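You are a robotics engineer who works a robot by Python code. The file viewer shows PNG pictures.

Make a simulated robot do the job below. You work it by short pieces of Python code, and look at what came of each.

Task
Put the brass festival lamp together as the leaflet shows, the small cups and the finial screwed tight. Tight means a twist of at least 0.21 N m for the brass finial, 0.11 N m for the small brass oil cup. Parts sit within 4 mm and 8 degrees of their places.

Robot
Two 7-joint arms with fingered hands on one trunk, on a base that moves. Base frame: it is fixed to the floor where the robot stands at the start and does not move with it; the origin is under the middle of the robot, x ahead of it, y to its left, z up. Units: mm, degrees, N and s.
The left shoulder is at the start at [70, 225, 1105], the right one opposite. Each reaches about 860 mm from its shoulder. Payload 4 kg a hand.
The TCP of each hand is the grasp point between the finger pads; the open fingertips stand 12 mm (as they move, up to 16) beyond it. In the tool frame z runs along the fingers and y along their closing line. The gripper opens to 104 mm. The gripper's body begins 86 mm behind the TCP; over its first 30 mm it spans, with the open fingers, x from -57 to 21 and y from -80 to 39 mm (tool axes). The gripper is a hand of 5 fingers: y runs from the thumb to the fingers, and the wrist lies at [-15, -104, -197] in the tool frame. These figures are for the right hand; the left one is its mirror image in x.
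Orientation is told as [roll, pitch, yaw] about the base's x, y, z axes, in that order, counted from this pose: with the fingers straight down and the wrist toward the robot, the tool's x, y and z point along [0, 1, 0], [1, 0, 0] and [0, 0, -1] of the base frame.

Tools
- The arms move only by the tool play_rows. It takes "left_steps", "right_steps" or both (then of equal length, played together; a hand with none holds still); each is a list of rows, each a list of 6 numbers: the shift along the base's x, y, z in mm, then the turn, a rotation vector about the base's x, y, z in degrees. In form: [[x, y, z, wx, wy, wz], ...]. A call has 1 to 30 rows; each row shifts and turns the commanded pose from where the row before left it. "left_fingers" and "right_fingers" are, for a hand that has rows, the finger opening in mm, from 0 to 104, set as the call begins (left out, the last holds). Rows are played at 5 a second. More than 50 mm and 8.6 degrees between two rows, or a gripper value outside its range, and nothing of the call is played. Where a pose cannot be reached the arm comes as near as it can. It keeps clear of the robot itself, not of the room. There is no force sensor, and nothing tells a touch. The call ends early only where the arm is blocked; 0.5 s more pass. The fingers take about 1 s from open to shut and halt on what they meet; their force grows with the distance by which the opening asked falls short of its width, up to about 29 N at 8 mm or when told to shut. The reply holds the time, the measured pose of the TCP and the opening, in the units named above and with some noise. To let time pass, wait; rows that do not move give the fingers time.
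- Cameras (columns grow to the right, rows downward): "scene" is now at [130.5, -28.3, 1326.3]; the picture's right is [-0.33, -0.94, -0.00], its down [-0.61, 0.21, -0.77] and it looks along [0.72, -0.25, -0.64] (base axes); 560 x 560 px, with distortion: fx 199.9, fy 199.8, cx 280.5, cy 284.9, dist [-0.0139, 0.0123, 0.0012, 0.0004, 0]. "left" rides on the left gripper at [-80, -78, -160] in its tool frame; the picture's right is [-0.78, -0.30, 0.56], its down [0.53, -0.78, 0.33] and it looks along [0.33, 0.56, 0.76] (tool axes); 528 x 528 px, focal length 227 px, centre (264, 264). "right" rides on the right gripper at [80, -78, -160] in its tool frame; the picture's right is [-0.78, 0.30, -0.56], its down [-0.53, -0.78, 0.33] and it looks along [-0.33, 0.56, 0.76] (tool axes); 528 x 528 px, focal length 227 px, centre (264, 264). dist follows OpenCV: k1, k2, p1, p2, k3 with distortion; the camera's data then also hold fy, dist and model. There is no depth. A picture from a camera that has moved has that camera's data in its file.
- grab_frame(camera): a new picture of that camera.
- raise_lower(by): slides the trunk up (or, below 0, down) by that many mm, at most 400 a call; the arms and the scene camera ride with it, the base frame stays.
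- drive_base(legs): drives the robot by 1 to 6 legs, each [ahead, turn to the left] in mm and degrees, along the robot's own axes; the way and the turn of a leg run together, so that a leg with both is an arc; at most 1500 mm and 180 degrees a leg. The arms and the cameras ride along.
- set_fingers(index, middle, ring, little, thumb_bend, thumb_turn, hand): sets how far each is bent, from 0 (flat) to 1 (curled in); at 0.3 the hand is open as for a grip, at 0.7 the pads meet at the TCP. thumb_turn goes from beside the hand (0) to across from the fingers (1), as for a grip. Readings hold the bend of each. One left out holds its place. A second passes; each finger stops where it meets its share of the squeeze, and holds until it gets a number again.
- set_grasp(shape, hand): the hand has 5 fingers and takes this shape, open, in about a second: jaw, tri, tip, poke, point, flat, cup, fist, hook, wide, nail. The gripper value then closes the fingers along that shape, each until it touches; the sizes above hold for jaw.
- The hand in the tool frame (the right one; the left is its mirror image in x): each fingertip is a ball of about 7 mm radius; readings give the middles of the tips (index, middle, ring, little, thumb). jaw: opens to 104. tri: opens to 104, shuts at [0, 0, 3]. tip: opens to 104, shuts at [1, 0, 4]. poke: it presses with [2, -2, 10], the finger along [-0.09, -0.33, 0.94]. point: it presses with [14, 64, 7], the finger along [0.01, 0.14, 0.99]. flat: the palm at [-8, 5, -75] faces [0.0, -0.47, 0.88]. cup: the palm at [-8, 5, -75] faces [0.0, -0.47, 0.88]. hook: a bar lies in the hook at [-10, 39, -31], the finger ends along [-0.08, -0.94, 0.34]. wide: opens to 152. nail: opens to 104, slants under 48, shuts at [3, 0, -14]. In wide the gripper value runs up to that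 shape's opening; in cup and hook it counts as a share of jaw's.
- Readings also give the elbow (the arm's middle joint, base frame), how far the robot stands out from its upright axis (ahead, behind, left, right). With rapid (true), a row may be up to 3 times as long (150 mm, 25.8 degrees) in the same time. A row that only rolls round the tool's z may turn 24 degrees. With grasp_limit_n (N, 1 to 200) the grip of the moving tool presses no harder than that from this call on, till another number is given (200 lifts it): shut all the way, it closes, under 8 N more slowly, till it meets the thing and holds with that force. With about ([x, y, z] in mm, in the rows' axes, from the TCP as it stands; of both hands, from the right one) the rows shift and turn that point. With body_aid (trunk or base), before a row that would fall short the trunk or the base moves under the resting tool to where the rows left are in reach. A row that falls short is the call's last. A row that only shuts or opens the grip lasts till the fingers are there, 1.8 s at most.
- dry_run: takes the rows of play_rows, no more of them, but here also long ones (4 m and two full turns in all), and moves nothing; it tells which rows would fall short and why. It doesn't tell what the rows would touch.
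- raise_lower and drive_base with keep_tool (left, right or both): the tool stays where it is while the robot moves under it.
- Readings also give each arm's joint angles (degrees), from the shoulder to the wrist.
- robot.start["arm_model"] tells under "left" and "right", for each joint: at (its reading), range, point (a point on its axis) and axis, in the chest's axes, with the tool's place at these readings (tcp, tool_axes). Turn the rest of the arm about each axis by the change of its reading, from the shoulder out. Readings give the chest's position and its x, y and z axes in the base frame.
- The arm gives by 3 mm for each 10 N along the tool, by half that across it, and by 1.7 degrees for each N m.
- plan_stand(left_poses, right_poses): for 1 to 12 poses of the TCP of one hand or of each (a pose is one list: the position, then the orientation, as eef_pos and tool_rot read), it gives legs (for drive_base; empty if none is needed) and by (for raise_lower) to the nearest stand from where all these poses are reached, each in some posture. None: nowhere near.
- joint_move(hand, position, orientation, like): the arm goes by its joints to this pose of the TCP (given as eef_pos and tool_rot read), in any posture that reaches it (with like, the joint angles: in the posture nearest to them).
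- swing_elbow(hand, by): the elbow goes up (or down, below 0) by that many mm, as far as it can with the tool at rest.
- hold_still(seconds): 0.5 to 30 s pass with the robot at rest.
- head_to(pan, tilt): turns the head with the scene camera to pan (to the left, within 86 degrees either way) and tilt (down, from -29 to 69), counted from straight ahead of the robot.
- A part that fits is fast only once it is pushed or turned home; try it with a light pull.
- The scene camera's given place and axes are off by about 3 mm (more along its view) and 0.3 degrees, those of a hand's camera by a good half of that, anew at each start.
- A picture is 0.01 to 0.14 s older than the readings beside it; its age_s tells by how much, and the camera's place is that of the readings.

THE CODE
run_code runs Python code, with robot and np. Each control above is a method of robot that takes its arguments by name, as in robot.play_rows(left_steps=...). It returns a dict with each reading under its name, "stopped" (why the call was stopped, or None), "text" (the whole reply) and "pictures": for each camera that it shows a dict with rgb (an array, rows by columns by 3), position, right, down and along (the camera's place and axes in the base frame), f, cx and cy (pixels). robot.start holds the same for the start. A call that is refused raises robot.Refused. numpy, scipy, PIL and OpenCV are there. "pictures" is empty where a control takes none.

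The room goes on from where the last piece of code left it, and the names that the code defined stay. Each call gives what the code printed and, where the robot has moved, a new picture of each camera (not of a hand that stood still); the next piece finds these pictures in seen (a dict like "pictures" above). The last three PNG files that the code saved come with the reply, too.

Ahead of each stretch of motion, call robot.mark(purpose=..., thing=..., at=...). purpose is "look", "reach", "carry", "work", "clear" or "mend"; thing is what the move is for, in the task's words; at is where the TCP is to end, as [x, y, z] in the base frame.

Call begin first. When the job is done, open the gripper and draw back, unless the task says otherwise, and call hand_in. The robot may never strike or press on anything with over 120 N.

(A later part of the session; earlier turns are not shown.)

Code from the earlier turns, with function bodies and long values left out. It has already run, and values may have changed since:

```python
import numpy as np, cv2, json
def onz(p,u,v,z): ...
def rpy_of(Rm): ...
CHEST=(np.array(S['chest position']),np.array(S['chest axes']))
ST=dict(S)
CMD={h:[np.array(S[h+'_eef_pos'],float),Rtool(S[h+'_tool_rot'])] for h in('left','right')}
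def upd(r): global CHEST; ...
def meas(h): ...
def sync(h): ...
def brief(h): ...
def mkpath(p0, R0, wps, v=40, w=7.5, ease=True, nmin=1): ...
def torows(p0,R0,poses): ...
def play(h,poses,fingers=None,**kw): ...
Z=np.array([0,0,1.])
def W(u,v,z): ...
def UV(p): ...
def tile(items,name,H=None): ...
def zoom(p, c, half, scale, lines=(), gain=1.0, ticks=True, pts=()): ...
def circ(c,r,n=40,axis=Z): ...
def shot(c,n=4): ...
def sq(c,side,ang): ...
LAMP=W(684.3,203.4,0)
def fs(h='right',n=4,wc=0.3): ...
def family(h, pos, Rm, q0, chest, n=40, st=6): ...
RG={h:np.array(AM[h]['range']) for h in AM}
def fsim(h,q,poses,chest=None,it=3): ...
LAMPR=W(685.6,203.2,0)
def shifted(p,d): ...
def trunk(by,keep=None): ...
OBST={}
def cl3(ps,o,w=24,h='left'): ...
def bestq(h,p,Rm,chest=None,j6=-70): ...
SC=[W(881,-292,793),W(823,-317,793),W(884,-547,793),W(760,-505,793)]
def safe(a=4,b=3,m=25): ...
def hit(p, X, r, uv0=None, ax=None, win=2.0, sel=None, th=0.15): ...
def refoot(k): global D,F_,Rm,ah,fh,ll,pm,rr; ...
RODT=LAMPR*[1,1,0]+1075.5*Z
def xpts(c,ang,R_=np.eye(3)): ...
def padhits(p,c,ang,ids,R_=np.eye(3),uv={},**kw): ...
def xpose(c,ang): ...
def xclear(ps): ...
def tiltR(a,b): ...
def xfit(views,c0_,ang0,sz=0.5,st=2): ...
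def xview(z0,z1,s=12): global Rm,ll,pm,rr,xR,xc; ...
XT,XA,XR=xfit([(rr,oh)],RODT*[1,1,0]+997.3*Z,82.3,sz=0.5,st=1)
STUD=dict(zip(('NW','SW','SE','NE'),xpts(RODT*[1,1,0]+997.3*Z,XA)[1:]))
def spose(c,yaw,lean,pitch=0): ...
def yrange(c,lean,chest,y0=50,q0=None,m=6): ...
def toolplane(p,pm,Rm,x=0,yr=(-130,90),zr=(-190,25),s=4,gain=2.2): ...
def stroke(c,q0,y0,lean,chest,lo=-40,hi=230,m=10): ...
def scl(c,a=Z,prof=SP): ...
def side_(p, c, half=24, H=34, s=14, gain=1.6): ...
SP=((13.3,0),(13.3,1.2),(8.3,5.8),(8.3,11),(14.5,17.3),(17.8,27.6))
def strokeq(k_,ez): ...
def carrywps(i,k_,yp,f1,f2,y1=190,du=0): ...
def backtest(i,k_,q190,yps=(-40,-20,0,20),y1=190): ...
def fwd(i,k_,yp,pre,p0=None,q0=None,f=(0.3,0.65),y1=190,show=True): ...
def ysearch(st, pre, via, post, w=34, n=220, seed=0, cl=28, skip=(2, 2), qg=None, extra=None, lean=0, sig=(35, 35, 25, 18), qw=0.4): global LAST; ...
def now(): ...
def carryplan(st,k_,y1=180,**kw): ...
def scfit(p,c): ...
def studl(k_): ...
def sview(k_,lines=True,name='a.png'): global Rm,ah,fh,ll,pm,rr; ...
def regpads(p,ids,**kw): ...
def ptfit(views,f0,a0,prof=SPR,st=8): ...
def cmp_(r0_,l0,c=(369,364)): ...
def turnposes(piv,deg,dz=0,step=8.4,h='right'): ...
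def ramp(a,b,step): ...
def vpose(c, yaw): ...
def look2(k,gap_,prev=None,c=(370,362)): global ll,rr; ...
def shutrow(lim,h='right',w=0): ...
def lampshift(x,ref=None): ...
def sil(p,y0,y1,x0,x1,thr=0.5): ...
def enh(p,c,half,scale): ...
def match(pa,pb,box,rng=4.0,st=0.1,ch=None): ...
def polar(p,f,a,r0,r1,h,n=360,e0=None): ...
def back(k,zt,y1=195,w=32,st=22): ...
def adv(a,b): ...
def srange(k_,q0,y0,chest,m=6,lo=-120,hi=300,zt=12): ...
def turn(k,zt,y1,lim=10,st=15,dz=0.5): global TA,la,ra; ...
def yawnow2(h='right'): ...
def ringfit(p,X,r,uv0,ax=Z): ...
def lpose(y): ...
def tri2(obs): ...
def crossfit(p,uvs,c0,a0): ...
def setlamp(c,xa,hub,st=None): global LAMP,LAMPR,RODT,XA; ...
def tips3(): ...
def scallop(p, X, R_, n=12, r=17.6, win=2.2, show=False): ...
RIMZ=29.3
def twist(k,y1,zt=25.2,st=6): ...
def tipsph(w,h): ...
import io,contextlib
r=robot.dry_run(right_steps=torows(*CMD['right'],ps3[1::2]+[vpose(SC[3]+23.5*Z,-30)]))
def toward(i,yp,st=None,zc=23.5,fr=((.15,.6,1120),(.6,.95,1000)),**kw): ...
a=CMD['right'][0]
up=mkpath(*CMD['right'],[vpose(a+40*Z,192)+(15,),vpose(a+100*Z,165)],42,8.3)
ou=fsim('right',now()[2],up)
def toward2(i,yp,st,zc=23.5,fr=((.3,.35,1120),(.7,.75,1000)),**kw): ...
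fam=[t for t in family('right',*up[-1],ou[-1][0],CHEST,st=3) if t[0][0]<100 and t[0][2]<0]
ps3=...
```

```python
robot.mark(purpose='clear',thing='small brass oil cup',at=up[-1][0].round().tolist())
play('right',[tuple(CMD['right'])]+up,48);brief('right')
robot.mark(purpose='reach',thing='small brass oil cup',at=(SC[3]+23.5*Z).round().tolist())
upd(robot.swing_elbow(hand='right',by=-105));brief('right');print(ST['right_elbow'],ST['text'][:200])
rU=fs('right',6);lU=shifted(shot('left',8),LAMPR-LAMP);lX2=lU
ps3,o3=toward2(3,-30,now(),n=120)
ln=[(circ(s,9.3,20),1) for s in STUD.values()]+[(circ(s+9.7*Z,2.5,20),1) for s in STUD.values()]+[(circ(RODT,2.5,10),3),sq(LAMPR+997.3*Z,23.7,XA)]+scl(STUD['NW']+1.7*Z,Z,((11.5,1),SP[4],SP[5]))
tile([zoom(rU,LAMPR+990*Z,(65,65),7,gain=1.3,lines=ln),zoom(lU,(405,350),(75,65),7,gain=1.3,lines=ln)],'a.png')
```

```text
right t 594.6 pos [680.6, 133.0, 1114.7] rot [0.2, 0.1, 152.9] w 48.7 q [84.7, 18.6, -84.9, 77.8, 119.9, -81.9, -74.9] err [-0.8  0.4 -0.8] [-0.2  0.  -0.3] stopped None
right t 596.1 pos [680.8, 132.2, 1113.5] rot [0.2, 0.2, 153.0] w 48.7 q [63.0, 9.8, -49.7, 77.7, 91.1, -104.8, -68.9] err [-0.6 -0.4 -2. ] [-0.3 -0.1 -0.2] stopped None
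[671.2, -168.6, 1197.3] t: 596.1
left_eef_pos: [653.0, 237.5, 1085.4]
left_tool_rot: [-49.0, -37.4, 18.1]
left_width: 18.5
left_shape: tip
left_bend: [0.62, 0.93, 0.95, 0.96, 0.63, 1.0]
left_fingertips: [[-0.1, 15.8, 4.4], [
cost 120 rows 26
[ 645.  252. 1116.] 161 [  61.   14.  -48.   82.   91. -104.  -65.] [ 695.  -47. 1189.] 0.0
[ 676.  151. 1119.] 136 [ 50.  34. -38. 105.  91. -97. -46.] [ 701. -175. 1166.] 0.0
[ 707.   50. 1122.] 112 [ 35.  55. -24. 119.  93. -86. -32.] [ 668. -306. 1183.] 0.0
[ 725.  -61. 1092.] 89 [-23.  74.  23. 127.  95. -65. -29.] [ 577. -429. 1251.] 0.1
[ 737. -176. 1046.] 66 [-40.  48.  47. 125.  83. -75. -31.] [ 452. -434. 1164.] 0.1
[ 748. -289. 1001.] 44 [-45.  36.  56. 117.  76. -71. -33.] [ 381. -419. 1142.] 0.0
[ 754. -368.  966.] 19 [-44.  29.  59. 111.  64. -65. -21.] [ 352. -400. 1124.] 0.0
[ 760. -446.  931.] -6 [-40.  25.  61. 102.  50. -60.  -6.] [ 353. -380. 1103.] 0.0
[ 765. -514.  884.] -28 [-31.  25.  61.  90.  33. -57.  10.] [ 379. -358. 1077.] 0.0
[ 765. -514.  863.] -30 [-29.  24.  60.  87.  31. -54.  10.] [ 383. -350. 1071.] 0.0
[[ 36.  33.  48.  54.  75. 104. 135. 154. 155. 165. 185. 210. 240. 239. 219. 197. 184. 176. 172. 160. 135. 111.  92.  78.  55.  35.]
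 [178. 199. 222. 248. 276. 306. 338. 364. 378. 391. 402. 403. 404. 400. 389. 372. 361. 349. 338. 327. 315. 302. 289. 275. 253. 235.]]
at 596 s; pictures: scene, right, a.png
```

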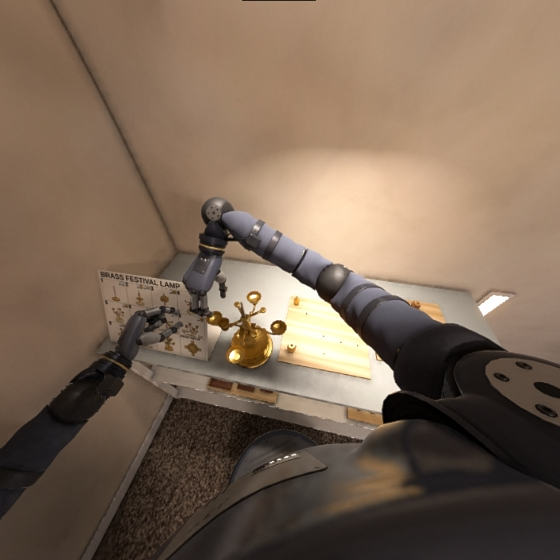

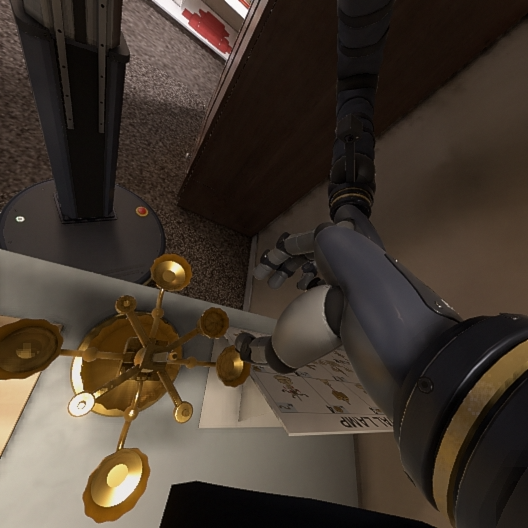

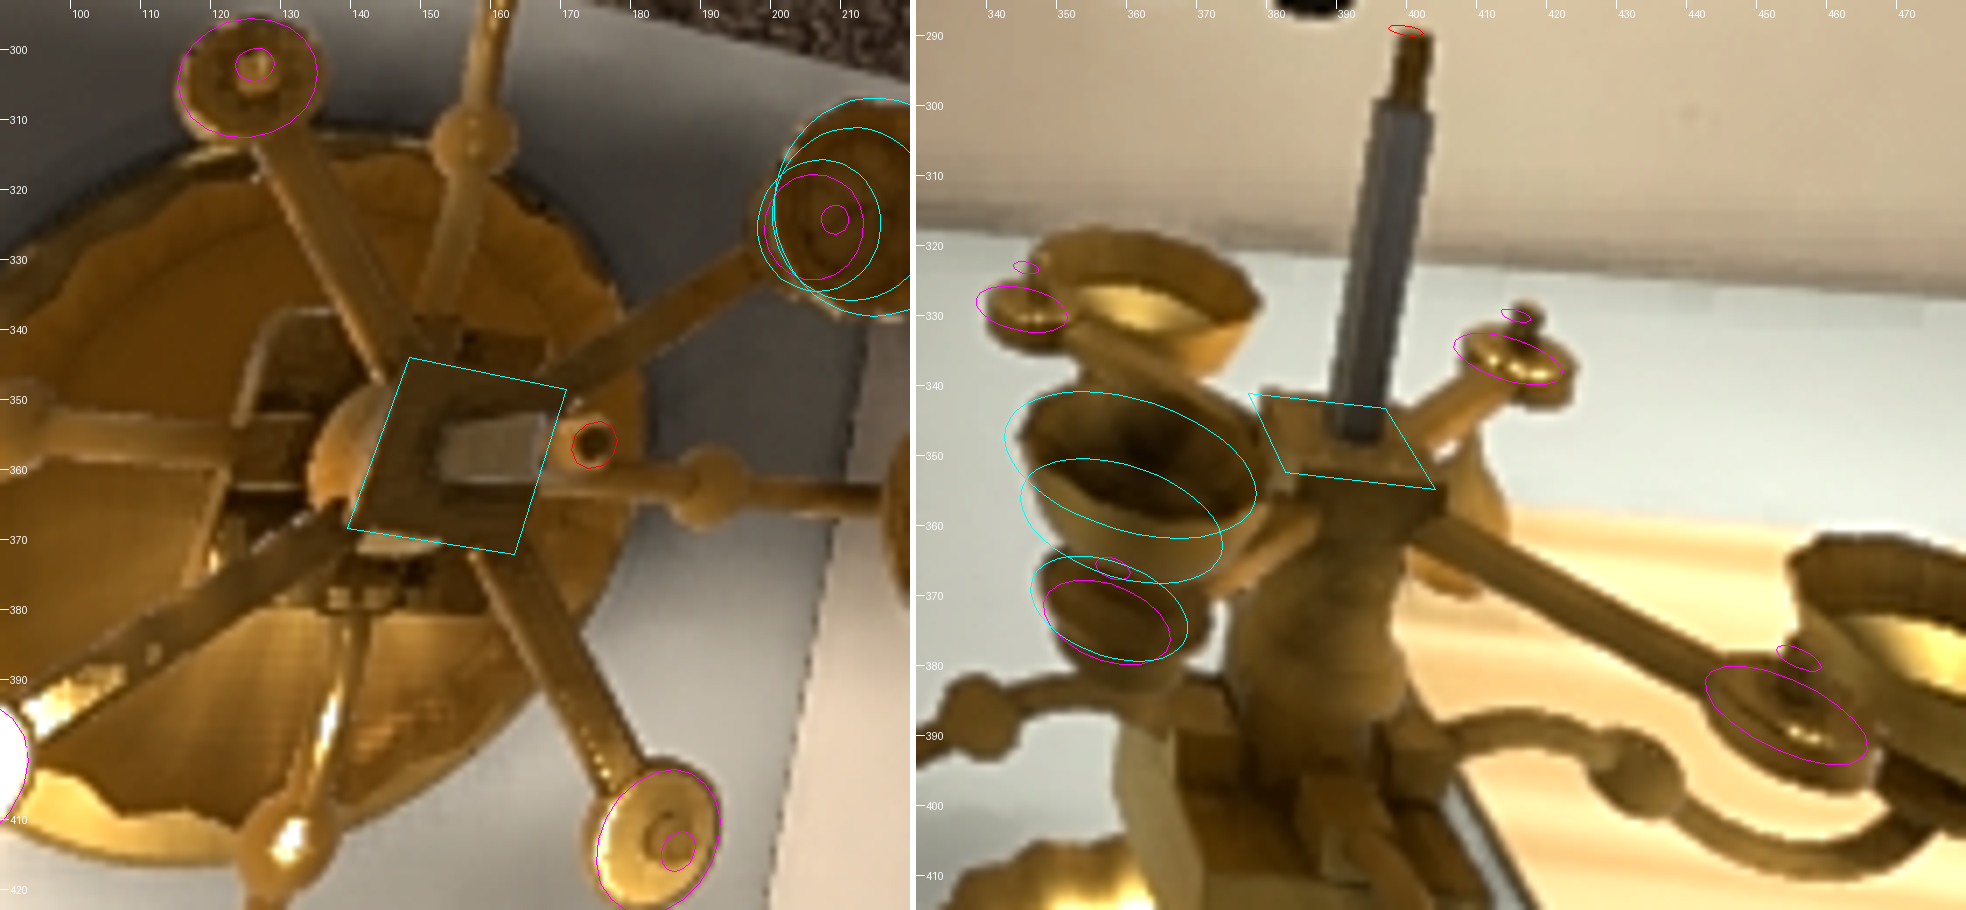

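```python
def toward2(i,yp,st,zc=23.5,fr=((.22,.3,1110),(.6,.75,980)),**kw):
    a=st[0];y0=(np.degrees(np.arctan2(st[1][1,1],st[1][0,1]))+11.8+50)%360-50;b_=SC[i]+zc*Z
    via=[((a*(1-s)+b_*s)*[1,1,0]+W(50,0,z),y0+(yp-y0)*t) for s,t,z in fr]
    def ex(ps,o):
        x=fsim('right',o[-1][0],[vpose(SC[i]+z*Z,yp) for z in (48,zc)],it=5)[-1];rg=RG['right'];m=np.minimum(x[0]-rg[:,0],rg[:,1]-x[0]);D=np.abs(np.diff([t[0] for t in o],axis=0))
        return np.clip(20-m,0,None).sum()*2+x[2]*3+D.sum()*0.03+np.clip(D.max()-10,0,None)*4+np.clip(max(t[0][1] for t in o)-62,0,None)*2
    return ysearch(st,[],via,[vpose(b_+85*Z,yp+3),vpose(b_+48*Z,yp)],w=48,skip=(0,3),extra=ex,**kw)
ps3,o3=toward2(3,-30,now(),n=200)
if safe(0,3,25) and max(t[0][1] for t in o3)<68:
    play('right',ps3);brief('right');print(ST['right_elbow'])
    rr=fs('right',6);X3=scfit(rr,SC[3]);print(UV(X3))
    tile([zoom(rr,SC[3]+15*Z,(60,60),8,gain=1.4,lines=scl(SC[3],Z,((11.5,1),SP[4],SP[5])))],'a.png')
```

```text
cost 195 rows 27
[ 646.  249. 1114.] 161 [  61.   14.  -48.   83.   91. -104.  -65.] [ 696.  -50. 1187.] 0.0
[ 683.  130. 1104.] 136 [ 47.  37. -37. 106.  92. -96. -48.] [ 696. -199. 1162.] 0.0
[ 720.   10. 1094.] 112 [ 26.  62. -19. 118.  96. -81. -41.] [ 645. -348. 1197.] 0.1
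[ 743.  -69. 1075.] 87 [-27.  76.  23. 123.  96. -60. -32.] [ 579. -431. 1262.] 0.0
[ 759. -127. 1051.] 62 [-37.  60.  37. 126.  78. -65. -16.] [ 505. -441. 1199.] 0.0
[ 775. -185. 1027.] 37 [-42.  49.  42. 127.  62. -65.   1.] [ 452. -437. 1170.] 0.0
[ 786. -256.  998.] 14 [-43.  41.  45. 124.  47. -65.  15.] [ 409. -424. 1146.] 0.0
[ 776. -373.  954.] -5 [-45.  32.  52. 113.  43. -60.  15.] [ 362. -409. 1133.] 0.0
[ 767. -490.  909.] -23 [-43.  30.  56.  96.  39. -54.  18.] [ 361. -399. 1120.] 0.0
[ 765. -514.  863.] -30 [-37.  28.  54.  87.  34. -50.  20.] [ 373. -384. 1101.] 0.0
[[ 33.  31.  42.  60.  92. 123. 129. 147. 153. 163. 174. 189. 205. 223. 229. 216. 206. 198. 180. 165. 155. 154. 134. 102.  81.  55.  35.]
 [178. 199. 224. 251. 284. 320. 343. 369. 381. 387. 391. 396. 400. 404. 406. 404. 401. 397. 389. 373. 353. 334. 316. 297. 280. 256. 238.]]
safe
at 596 s; pictures: none, as the robot has not moved
```

```python
best=None
for fr in (((.25,.2,1100),(.6,.55,960)),((.3,.3,1090),(.55,.5,930)),((.25,.25,1090),(.45,.45,900)),((.2,.35,1090),(.4,.7,900))):
    with contextlib.redirect_stdout(io.StringIO()) as s_:
        ps_,o_=toward2(3,-30,now(),fr=fr,n=70)
    D=np.abs(np.diff([t[0] for t in o_],axis=0));cost=float(s_.getvalue().split()[1]);print(fr,cost,len(ps_),max(t[0][1] for t in o_).round(),D.max().round(),o_[-1][0].round(),LAST[2][:,:-3].min())
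    if best is None or cost<best[0]:best=(cost,ps_,o_,LAST,s_.getvalue())
print(best[4])
```

```text
((0.25, 0.2, 1100), (0.6, 0.55, 960)) 182.0 29 71.0 13.0 [-41.  31.  51.  87.  35. -47.  26.] 39.0
((0.3, 0.3, 1090), (0.55, 0.5, 930)) 151.0 28 57.0 10.0 [-50.  37.  45.  87.  36. -41.  37.] 36.0
((0.25, 0.25, 1090), (0.45, 0.45, 900)) 146.0 27 62.0 10.0 [-49.  37.  46.  87.  36. -42.  36.] 32.0
((0.2, 0.35, 1090), (0.4, 0.7, 900)) 145.0 27 59.0 10.0 [-50.  37.  45.  87.  36. -41.  37.] 35.0
cost 145 rows 27
[ 645.  249. 1116.] 161 [  61.   14.  -48.   83.   92. -104.  -65.] [ 696.  -49. 1188.] 0.0
[ 676.  129. 1122.] 140 [ 49.  36. -37. 106.  94. -99. -49.] [ 701. -190. 1168.] 0.0
[ 716.   70. 1048.] 115 [ 31.  50. -29. 112.  86. -82. -43.] [ 657. -291. 1154.] 0.0
[756.  14. 969.] 91 [ 11.  58. -22. 111.  77. -61. -34.] [ 611. -356. 1159.] 0.0
[797. -43. 891.] 66 [ -3.  58. -17. 103.  64. -45. -18.] [ 574. -378. 1151.] 0.0
[ 816. -123.  848.] 43 [-18.  55.  -6. 100.  49. -36.   3.] [ 530. -400. 1146.] 0.0
[ 800. -245.  864.] 21 [-43.  52.  19. 104.  42. -35.  20.] [ 456. -439. 1174.] 0.0
[ 784. -367.  880.] -1 [-53.  43.  36. 102.  41. -38.  27.] [ 394. -445. 1181.] 0.0
[ 768. -489.  897.] -23 [-56.  39.  48.  94.  42. -42.  33.] [ 369. -443. 1183.] 0.0
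[ 765. -514.  863.] -30 [-50.  37.  45.  87.  36. -41.  37.] [ 376. -430. 1159.] 0.0
[[ 35.  38.  55.  73.  76.  85.  72.  50.  42.  53.  74.  98. 123. 119. 100.  78.  59.  58.  65.  58.  69.  93. 100.  75.  69.  55.  35.]
 [179. 203. 230. 260. 267. 273. 275. 267. 262. 259. 257. 256. 256. 255. 238. 249. 258. 269. 281. 283. 278. 275. 274. 273. 274. 261. 242.]]
at 596 s; pictures: none, as the robot has not moved
```

```python
b_=SC[3]+23.5*Z
def route(wps,st=None,w=48,show=True):
    st=st or now();ps=mkpath(st[0],st[1],wps,42,8.3);o=fsim('right',st[2],ps);c=cl3(ps,o,w,'right');global LAST;LAST=(ps,o,c)
    D=np.abs(np.diff([t[0] for t in o],axis=0))
    if show:
        for (p,R_),t in list(zip(ps,o))[::3]+[(ps[-1],o[-1])]:print(UV(p).round(),round((rpy_of(R_)[2]+11.8+90)%360-90),t[0].round(),t[1][3].round(),round(t[2],1))
        print(c[:2],'max joint step',D.max().round())
    return ps,o
ps3,o3=route([vpose(W(680,125,1112),140),vpose(W(795,-50,925),70),vpose(W(785,-300,905),15),vpose(b_+80*Z,-27),vpose(b_+48*Z,-30)])
if safe(0,3,25) and max(t[0][1] for t in o3)<70:
    play('right',ps3);brief('right');print(ST['right_elbow'])
    rr=fs('right',6);X3=scfit(rr,SC[3]);print(UV(X3))
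    tile([zoom(rr,SC[3]+15*Z,(60,60),8,gain=1.4,lines=scl(SC[3],Z,((11.5,1),SP[4],SP[5])))],'a.png')
```

```text
[ 645.  249. 1115.] 162 [  61.   14.  -48.   83.   92. -104.  -66.] [ 696.  -49. 1188.] 0.0
[ 679.  130. 1112.] 141 [ 49.  36. -37. 105.  94. -98. -51.] [ 699. -190. 1165.] 0.0
[ 718.   67. 1050.] 117 [ 31.  50. -29. 111.  87. -82. -44.] [ 659. -292. 1156.] 0.0
[758.   6. 984.] 92 [ 11.  60. -21. 111.  81. -63. -35.] [ 614. -362. 1170.] 0.0
[795. -60. 924.] 68 [ -7.  64. -13. 108.  71. -45. -19.] [ 578. -399. 1185.] 0.0
[ 790. -171.  915.] 43 [-47.  68.  18. 112.  58. -31.   8.] [ 521. -451. 1238.] 0.0
[ 786. -282.  906.] 19 [-56.  51.  33. 110.  49. -36.  17.] [ 429. -458. 1208.] 0.0
[ 776. -402.  900.] -5 [-57.  41.  43. 103.  45. -39.  25.] [ 377. -448. 1191.] 0.0
[ 765. -514.  883.] -28 [-52.  38.  48.  90.  40. -43.  34.] [ 371. -435. 1168.] 0.0
[ 765. -514.  863.] -30 [-49.  37.  46.  87.  36. -42.  36.] [ 375. -427. 1155.] 0.0
[[ 34.  34.  49.  66.  74.  85.  74.  57.  54.  65.  84. 108. 136. 155. 133. 117. 110. 106.  94.  95. 107. 113.  84.  69.  55.  35.]
 [178. 200. 225. 252. 263. 273. 278. 275. 274. 275. 277. 279. 288. 311. 312. 315. 318. 322. 312. 302. 294. 287. 281. 274. 260. 242.]] max joint step 16.0
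safe
at 596 s; pictures: none, as the robot has not moved
```

```python
play('right',ps3);brief('right');print(ST['right_elbow'])
rr=fs('right',6);X3=scfit(rr,SC[3]);print(UV(X3))
tile([zoom(rr,SC[3]+15*Z,(60,60),8,gain=1.4,lines=scl(SC[3],Z,((11.5,1),SP[4],SP[5])))],'a.png')
```

```text
right t 602.2 pos [643.8, -659.5, 861.7] rot [0.4, -0.1, -42.2] w 48.7 q [32.4, 98.8, -110.7, 87.8, -20.3, -23.1, 167.7] err [-0.1  0.1 -1.1] [ 0.2 -0.3 -0.4] stopped None
[475.6, -552.8, 1351.4]
rim [ 0.9 -1.8  0. ] foot [ 0.6 -1.8  0. ]
[ 766.1 -515.8  791.3]
at 602 s; pictures: scene, right, a.png
```

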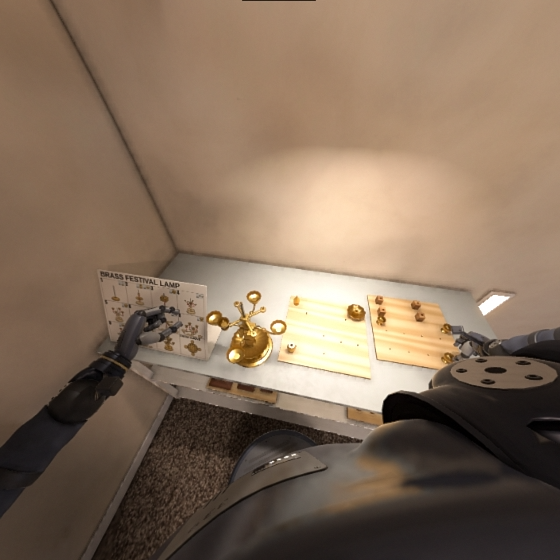

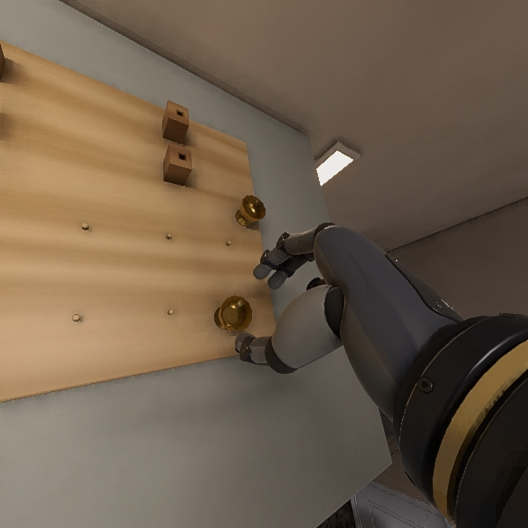

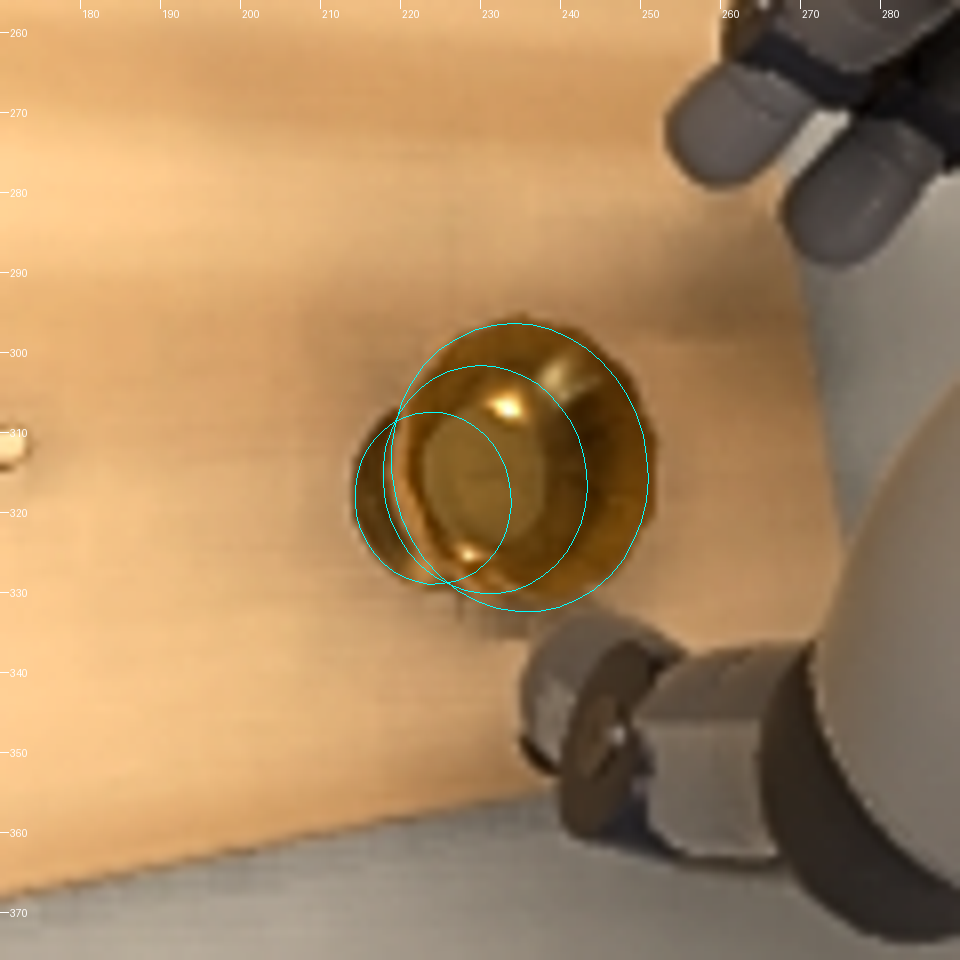

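```python
c=W(765.9,-515.0,816.5)
wp=[vpose(c+22*Z,-25),vpose(c,-23)+(9,)]
ps=mkpath(*CMD['right'],wp,16,6)
print(robot.dry_run(right_steps=torows(*CMD['right'],ps))['text'][:200]);print(fsim('right',now()[2],ps)[-1][0].round())
play('right',ps);brief('right')
def cupin(p,guess_foot,ax=Z):
    # cup's rim centre in the tool frame, taking its height from the guess
    X=guess_foot+RIMZ*ax;u=hit(p,X,17.8,ax=ax,win=2.5);Xr=onz(p,*u,X[2]);return Xr-RIMZ*ax,p['tool'][1].T@(Xr-p['tool'][0])
rO=fs('right',6);Xc,t_=cupin(rO,c-25.2*Z);print(UV(Xc),'rim in tool',t_)
SPT=((11.5,2.3),(14.5,19.0),(17.8,29.3))
tile([zoom(rO,(258,305),(45,45),10,gain=1.5,lines=scl(Xc,Z,SPT))],'a.png')
```

```text
right hand would fall short: row 3, 4 (row 3: joint 3, 7 at its end (1 is at the shoulder); short by 4.0 mm and 0.0 degrees; another posture of the arm reaches the last pose; with body_aid the robot l
[  40.   90. -125.   78.  -41.  -24.  171.]
right t 603.4 pos [644.4, -659.7, 832.2] rot [0.0, 0.3, -36.7] w 48.7 q [64.4, 95.3, -143.2, 81.5, -32.2, -21.5, 173.7] err [ 0.   1.  15.7] [ 0.2  0.2 -1.9] stopped None
[ 764.8 -511.6  791.3] rim in tool [ 2.4 -2.5  6.9]
at 603 s; pictures: scene, right, a.png
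```

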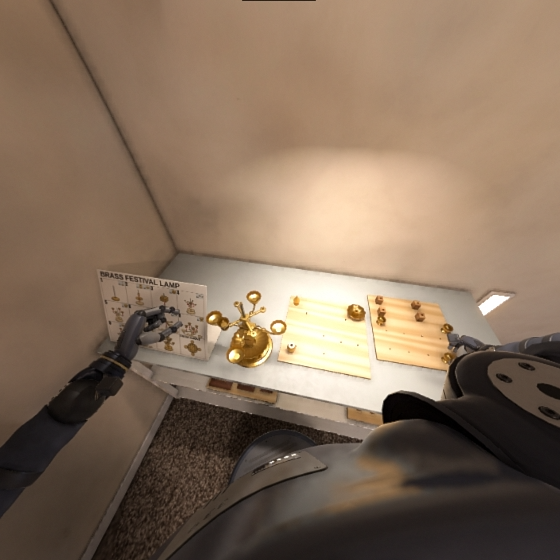

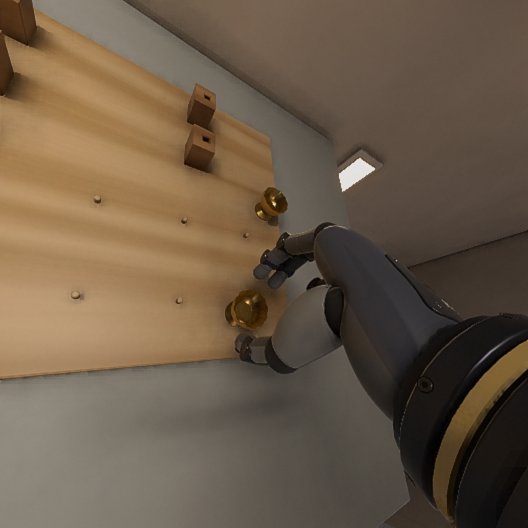

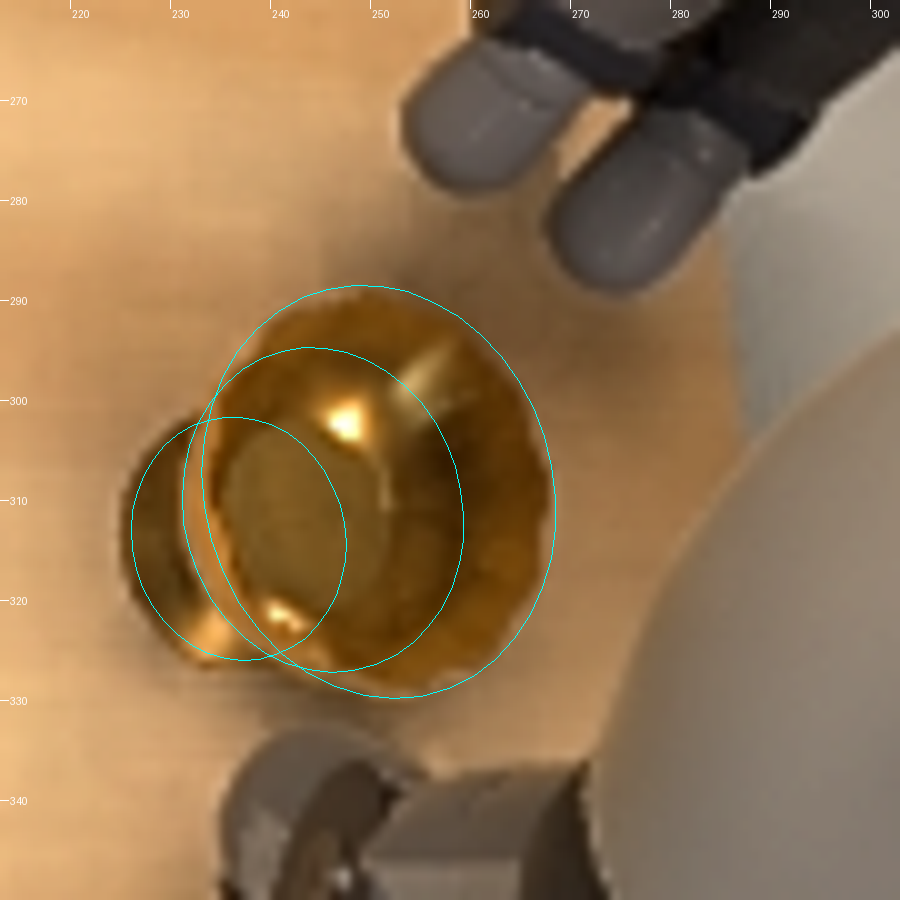

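```python
print(ST['text'][:300]);
pm_,Rm_=meas('right');print(UV(pm_))
rO=fs('right',6,wc=0.0);Xc,t_=cupin(rO,c-25.2*Z);print(UV(Xc),'rim in tool',t_)
fam=family('right',pm_,Rm_,np.clip(now()[2],RG['right'][:,0]+2.5,RG['right'][:,1]-2.5),CHEST,st=6);print([(t[0].round().tolist(),t[1][3][2].round()) for t in fam[::3]])
r=robot.dry_run(right_steps=[[0,0,0,0,0,0]]);print(r['text'][:500])
```

```text
t: 603.4
left_eef_pos: [653.1, 237.0, 1085.6]
left_tool_rot: [-49.0, -37.4, 18.1]
left_width: 18.5
left_shape: tip
left_bend: [0.62, 0.93, 0.95, 0.96, 0.63, 1.0]
left_fingertips: [[-0.1, 15.8, 4.4], [8.8, -3.2, -47.0], [25.1, -7.5, -56.0], [36.3, -8.2, -62.3], [0.0, -17.3, 3.0]]
left_joint angles: [
[ 765.7 -514.   832.2]
[ 765.8 -514.3  791.3] rim in tool [ 0.3 -0.5 11.6]
[([68.0, 96.0, -146.0, 81.0, -31.0, -21.0, 171.0], np.float64(1324.0))]
every row is in reach
right fingertips at the last pose, as now bent (base frame): [[675.0, -671.0, 829.0], [664.0, -685.0, 829.0], [624.0, -675.0, 889.0], [616.0, -683.0, 895.0], [619.0, -640.0, 830.0]]
at 603 s; pictures: scene
```

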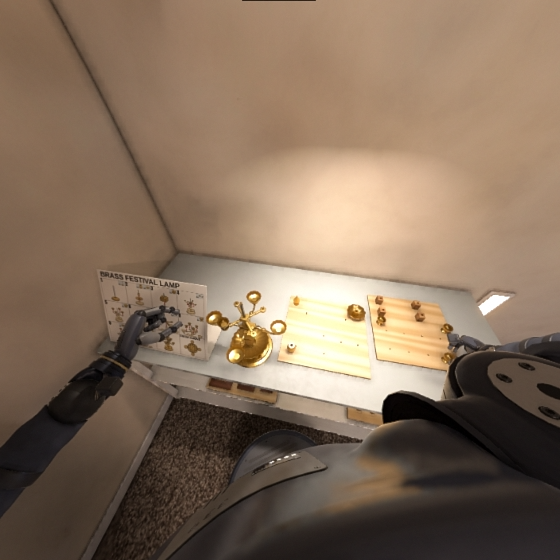

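```python
sync('right')
trunk(-16)
rO=fs('right',6);Xc,t_=cupin(rO,c-25.2*Z);print(UV(Xc),'rim in tool',t_)
if abs(t_[0])<2.5 and abs(t_[1])<3 and abs(t_[2]+4.1)<2:
    shutrow(10);brief('right');print(tips3().tolist())
    rr=fs('right',6)
    tile([zoom(rO,(258,305),(45,45),10,gain=1.5,lines=scl(Xc,Z,SPT)),zoom(rr,(258,305),(45,45),10,gain=1.5,lines=scl(Xc,Z,SPT))],'a.png')
```

```text
trunk 1330.7 -> 1316.6 None
right t 604.3 pos [643.2, -658.5, 815.0] rot [0.1, 0.2, -36.8] w 48.7 q [69.4, 95.4, -147.8, 81.2, -31.9, -21.4, 173.0] err [-1.2  1.2 -1.2] [ 0.  -0.1 -0.1] stopped None
[ 766.  -514.1  791.3] rim in tool [ 0.3  0.3 -4.9]
right t 605.8 pos [643.4, -658.5, 814.6] rot [0.1, 0.3, -36.8] w 30.2 q [69.3, 95.4, -147.8, 81.2, -31.9, -21.5, 173.0] err [-1.   1.2 -1.6] [ 0.1 -0.1 -0.1] stopped None
[[9.2, 21.2, 4.0], [-8.7, 20.2, 4.2], [0.6, -20.7, 1.8]]
at 606 s; pictures: scene, right, left, a.png
```

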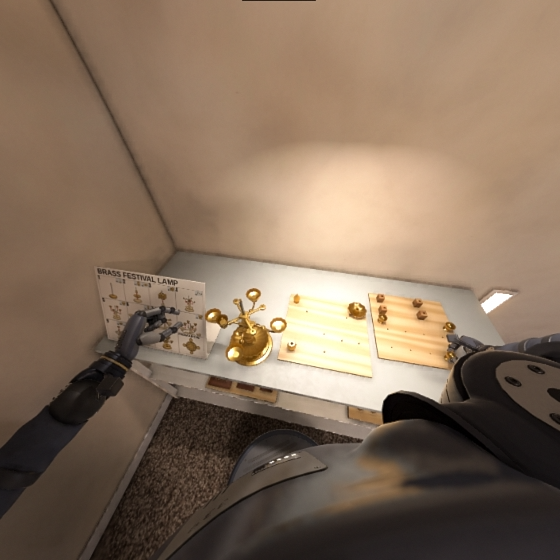

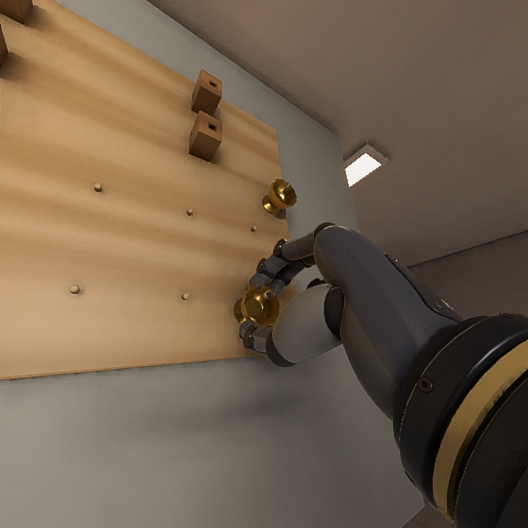

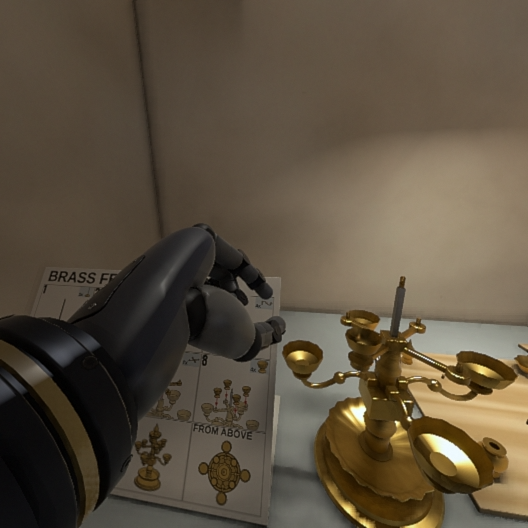

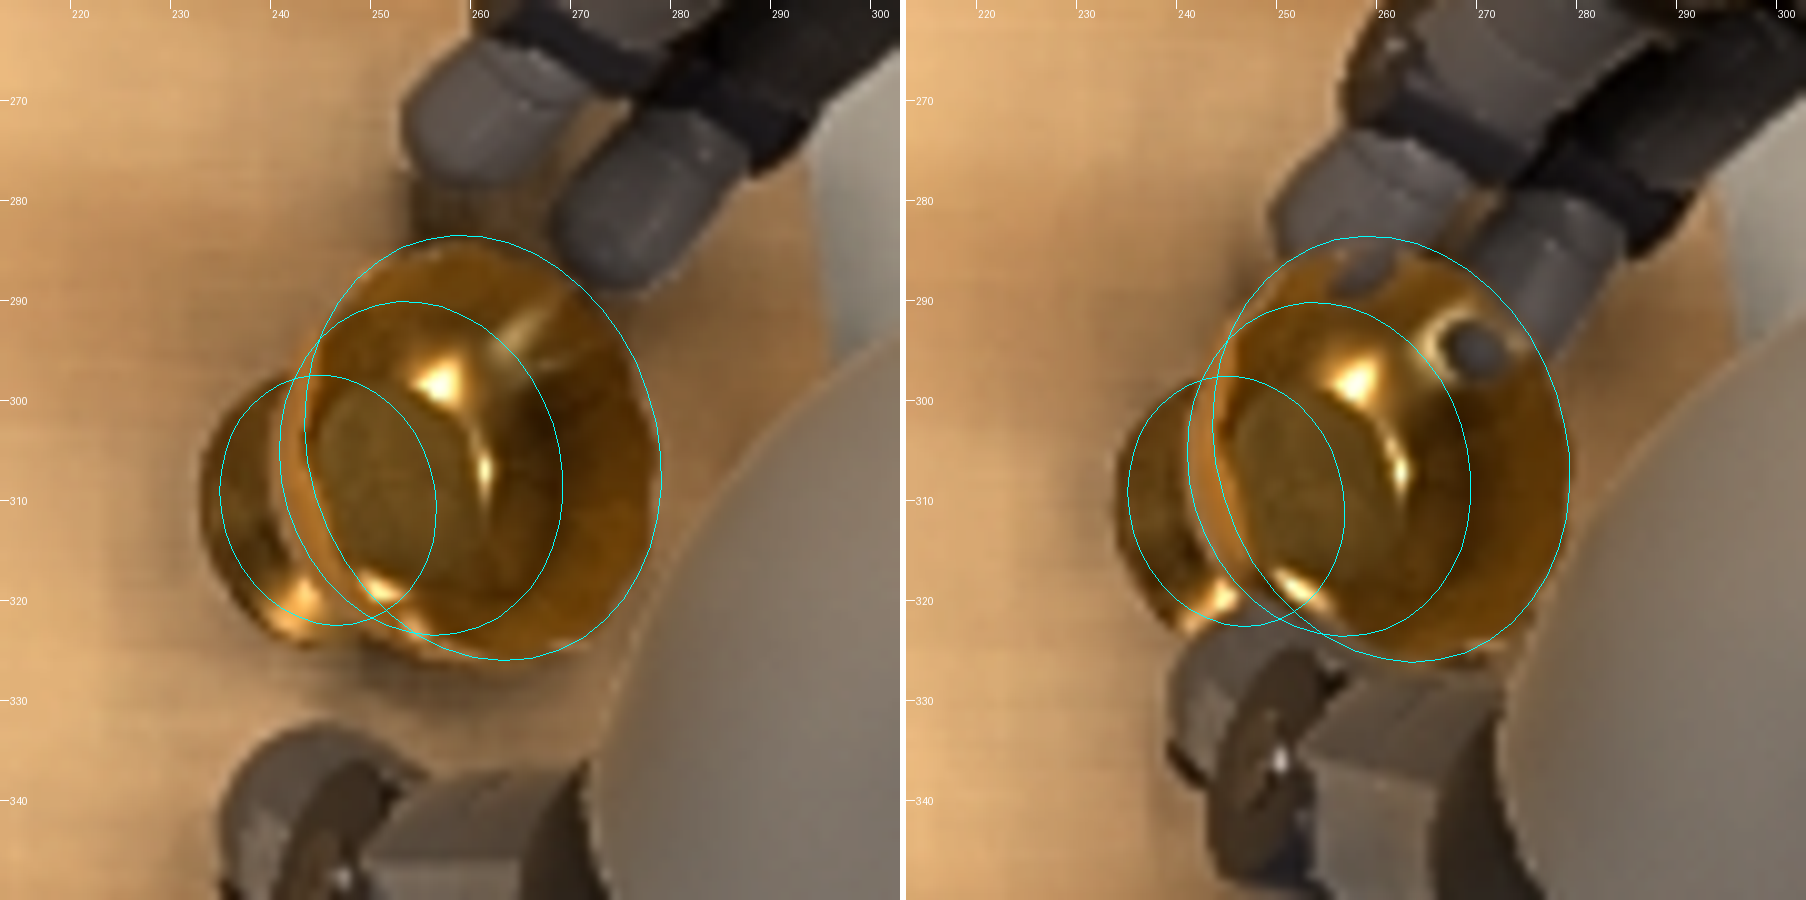

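```python
r_pick=rr
robot.mark(purpose='carry',thing='small brass oil cup',at=(STUD['NE']+30*Z).round().tolist())
trunk(16)
rr=fs('right',6);print('in-hand shift',match(r_pick,rr,(246,290,276,320),3),tips3().tolist())
OBST.pop('sc3',None)
tile([zoom(r_pick,(258,305),(35,35),10,gain=1.5),zoom(rr,(258,305),(35,35),10,gain=1.5)],'a.png')
for k in ('NE','SE','SW'):
    P_=vpose(STUD[k]+26*Z,90);x_=bestq('right',*P_);fam=[t for t in family('right',*P_,x_[0],CHEST,st=6) if t[0][0]<110 and t[0][2]<0]
    for ez in (1170,1220,1270):
        t=min(fam,key=lambda t:abs(t[1][3][2]-ez));s=srange(k,t[0],90,CHEST,zt=26)
        if s:a,b=min(s),max(s);print(k,'elbow',t[1][3].round(),t[0].round(),'range',a,b,'min elbow',min(v[0][3] for v in s.values()).round(),'j6',max(v[0][5] for v in s.values()).round())
```

```text
trunk 1316.5 -> 1334.1 None
right t 606.8 pos [645.2, -658.2, 831.6] rot [0.1, 0.3, -36.8] w 28.3 q [68.9, 95.5, -147.2, 81.3, -31.5, -21.4, 172.5] err [ 0.8  1.5 -0.6] [ 0.1 -0.1 -0.1] stopped None
in-hand shift ([-0.06, 0.44], 0.974) [[8.1, 20.5, 4.0], [-8.7, 20.2, 4.2], [0.0, -22.5, 3.5]]
NE elbow [ 708. -146. 1173.] [ 55.  30. -62.  93.  63. -62.  -5.] range 5 190 min elbow 34.0 j6 -62.0
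NE elbow [ 730. -150. 1223.] [ 66.  34. -78.  93.  70. -53.   0.] range -5 195 min elbow 31.0 j6 -53.0
NE elbow [ 744. -145. 1274.] [ 78.  34. -94.  93.  77. -43.   4.] range -15 205 min elbow 24.0 j6 -43.0
SE elbow [ 693. -238. 1170.] [ 46.  45. -54. 108.  66. -63.  -7.] range 10 190 min elbow 67.0 j6 -63.0
SE elbow [ 715. -244. 1217.] [ 58.  49. -71. 108.  70. -54.  -2.] range 5 200 min elbow 65.0 j6 -54.0
SE elbow [ 732. -239. 1274.] [ 75.  51. -92. 108.  75. -43.   2.] range -5 220 min elbow 63.0 j6 -43.0
SW elbow [ 697. -234. 1174.] [ 48.  45. -65. 123.  54. -63.  13.] range 70 215 min elbow 82.0 j6 -60.0
SW elbow [ 720. -231. 1223.] [ 62.  47. -81. 123.  55. -54.  21.] range 70 230 min elbow 81.0 j6 -50.0
SW elbow [ 736. -222. 1272.] [ 75.  47. -97. 123.  55. -46.  28.] range 70 280 min elbow 81.0 j6 -40.0
at 607 s; pictures: scene, right, left, a.png
```

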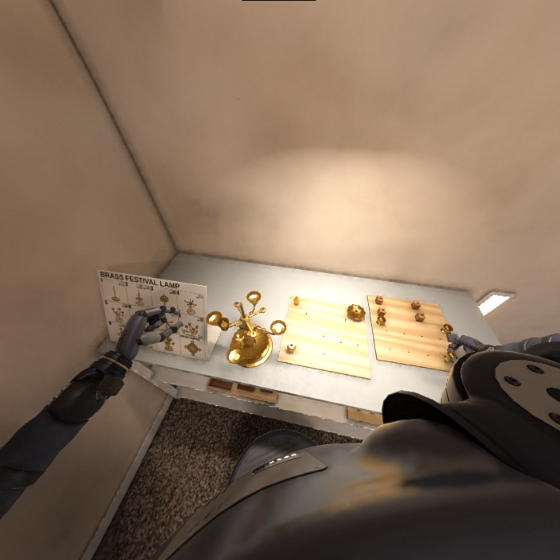

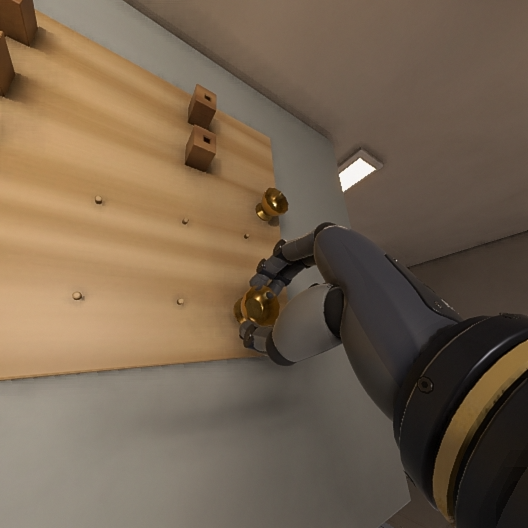

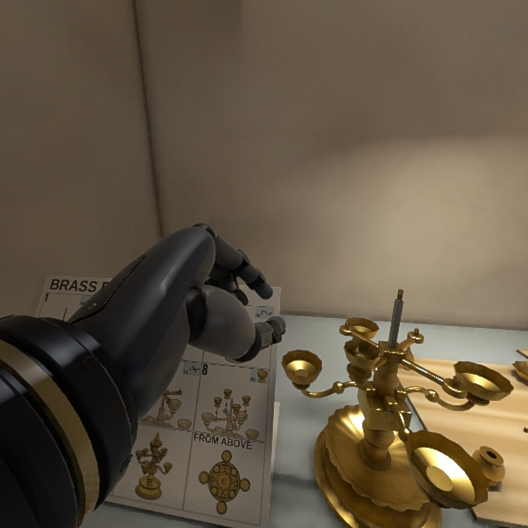

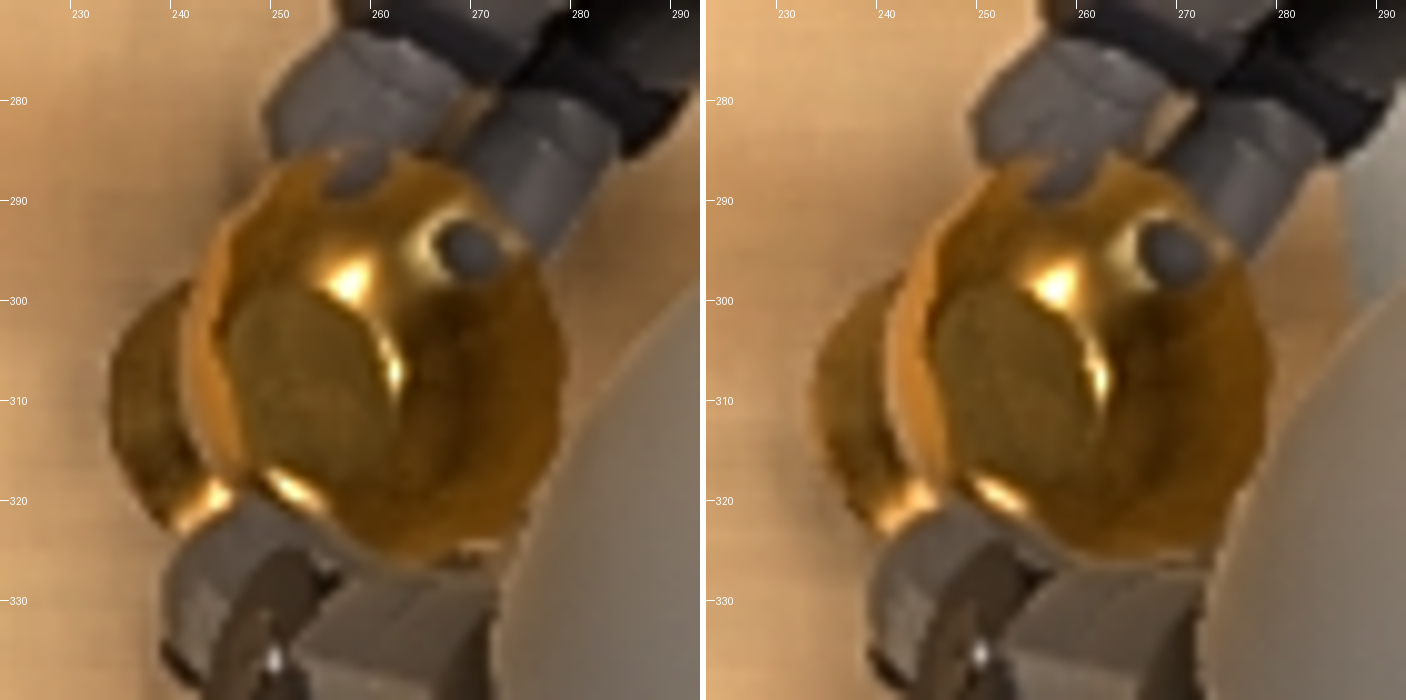

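```python
k='NE';a=CMD['right'][0];b_=STUD[k]+(23.3+9.7+9)*Z
q_=np.clip(now()[2],RG['right'][:,0]+1,RG['right'][:,1]-1)
def dry(ps,h='right'):
    sel=ps if len(ps)<=30 else [ps[i] for i in np.linspace(0,len(ps)-1,30).round().astype(int)]
    t=robot.dry_run(**{h+'_steps':torows(*CMD[h],sel)})['text'].split('\n')[0];print(t[:400]);return t.startswith('every')
for nm,wps in dict(low=[vpose(a+55*Z,-27)+(28,),vpose(W(785,-300,910),15),vpose(W(795,-50,950),70),vpose(W(775,130,1105),130),vpose(b_+W(3,-12,72),172),vpose(b_+25*Z,183),vpose(b_,185)],
                   high=[vpose(a+55*Z,-27)+(28,),vpose(W(790,-250,990),35),vpose(W(775,110,1110),130),vpose(b_+W(3,-12,72),172),vpose(b_+25*Z,183),vpose(b_,185)]).items():
    print(nm);ps_,o_=route(wps,(a,CMD['right'][1],q_),w=30);dry(ps_)
    globals()['ps_'+nm]=ps_
```

```text
low
[ 766. -514.  846.] -25 [  67.   99. -142.   83.  -26.  -20.  164.] [ 561. -451. 1335.] 0.0
[ 771. -450.  894.] -15 [  55.  107. -121.   98.  -16.  -20.  139.] [ 533. -460. 1371.] 0.0
[ 783. -326.  907.] 10 [  47.  104. -107.  109.  -15.  -19.  120.] [ 553. -452. 1371.] 0.0
[ 789. -210.  924.] 35 [ 30.  99. -82. 114.   6. -14.  84.] [ 586. -436. 1361.] 0.1
[793. -98. 942.] 60 [ 12.  87. -48. 113.  67. -22.   6.] [ 614. -418. 1305.] 0.0
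[790.  -7. 987.] 84 [ 27.  72. -44. 109.  87. -47. -29.] [ 642. -377. 1239.] 0.0
[ 782.   68. 1051.] 109 [ 45.  57. -45. 101.  94. -72. -46.] [ 687. -298. 1207.] 0.0
[ 771.  142. 1105.] 134 [ 60.  39. -49.  87.  98. -91. -61.] [ 725. -191. 1214.] 0.0
[ 749.  214. 1105.] 159 [  69.   22.  -55.   68.   99. -102.  -81.] [ 726.  -84. 1231.] 0.0
[ 734.  264. 1053.] 183 [  73.    5.  -63.   43.   94. -109. -111.] [ 692.   10. 1244.] 0.0
[ 734.  264. 1032.] 185 [  72.    4.  -65.   40.   93. -108. -115.] [ 687.   16. 1238.] 0.0
[[ 91. 105. 119. 136. 139. 116. 104. 103. 114. 124. 131. 146. 169. 140. 118. 102.  91.  89.  93.  90.  97.  86.  68.  52.  40.  36.  32.  24.  21.]
 [313. 335. 350. 358. 357. 350. 344. 339. 336. 335. 334. 333. 327. 306. 297. 295. 294. 296. 300. 300. 293. 281. 264. 246. 229. 212. 192. 163. 148.]] max joint step 31.0
every row is in reach
high
[ 766. -514.  846.] -25 [  67.   99. -142.   83.  -26.  -20.  164.] [ 561. -451. 1334.] 0.0
[ 771. -460.  908.] -14 [  53.  109. -118.   98.  -15.  -18.  137.] [ 524. -462. 1381.] 0.0
[ 780. -355.  949.] 10 [  42.  112. -100.  110.  -16.  -12.  121.] [ 528. -455. 1409.] 0.0
[ 790. -249.  990.] 35 [ 18. 112. -70. 117. -11.  -4. 107.] [ 565. -430. 1439.] 0.0
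[ 786. -156. 1021.] 60 [ -7. 115. -40. 119. -14.   6. 102.] [ 609. -392. 1460.] 0.0
[ 782.  -62. 1053.] 85 [-28. 120.  -9. 115. -19.  19. 101.] [ 654. -342. 1469.] 0.0
[ 778.   32. 1084.] 109 [-46. 129.  18. 105. -19.  35.  95.] [ 696. -272. 1468.] 0.0
[ 771.  124. 1109.] 134 [-59. 144.  35.  89. -16.  53.  85.] [ 724. -177. 1460.] 0.0
[ 749.  208. 1106.] 159 [-65. 146.  49.  73. -20.  70.  75.] [ 732. -156. 1441.] 108.8
[ 734.  264. 1053.] 183 [-65. 146.  53.  65. -26.  79.  58.] [ 731. -155. 1442.] 239.7
[ 734.  264. 1032.] 185 [-65. 146.  52.  65. -26.  78.  56.] [ 731. -155. 1442.] 253.6
[[ 91. 104. 121. 139. 157. 150. 146. 150. 160. 177. 190. 201. 216. 208. 185. 164. 148. 136. 130. 123. 115.  99.  77.  58.  42.  36.  32.  24.  21.]
 [313. 335. 353. 367. 381. 384. 386. 389. 393. 397. 401. 406. 412. 405. 394. 383. 373. 365. 359. 343. 327. 309. 300. 320. 347. 372. 387. 391. 388.]] max joint step 14.0
right hand would fall short: row 24, 25, 26, 27, 28, 29 (row 24: joint 1, 2 at its end (1 is at the shoulder); short by 26.0 mm and 7.0 degrees; another posture of the arm reaches the last pose; with body_aid the robot looks for a place from which the rows are in reach)
at 607 s; pictures: scene
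```

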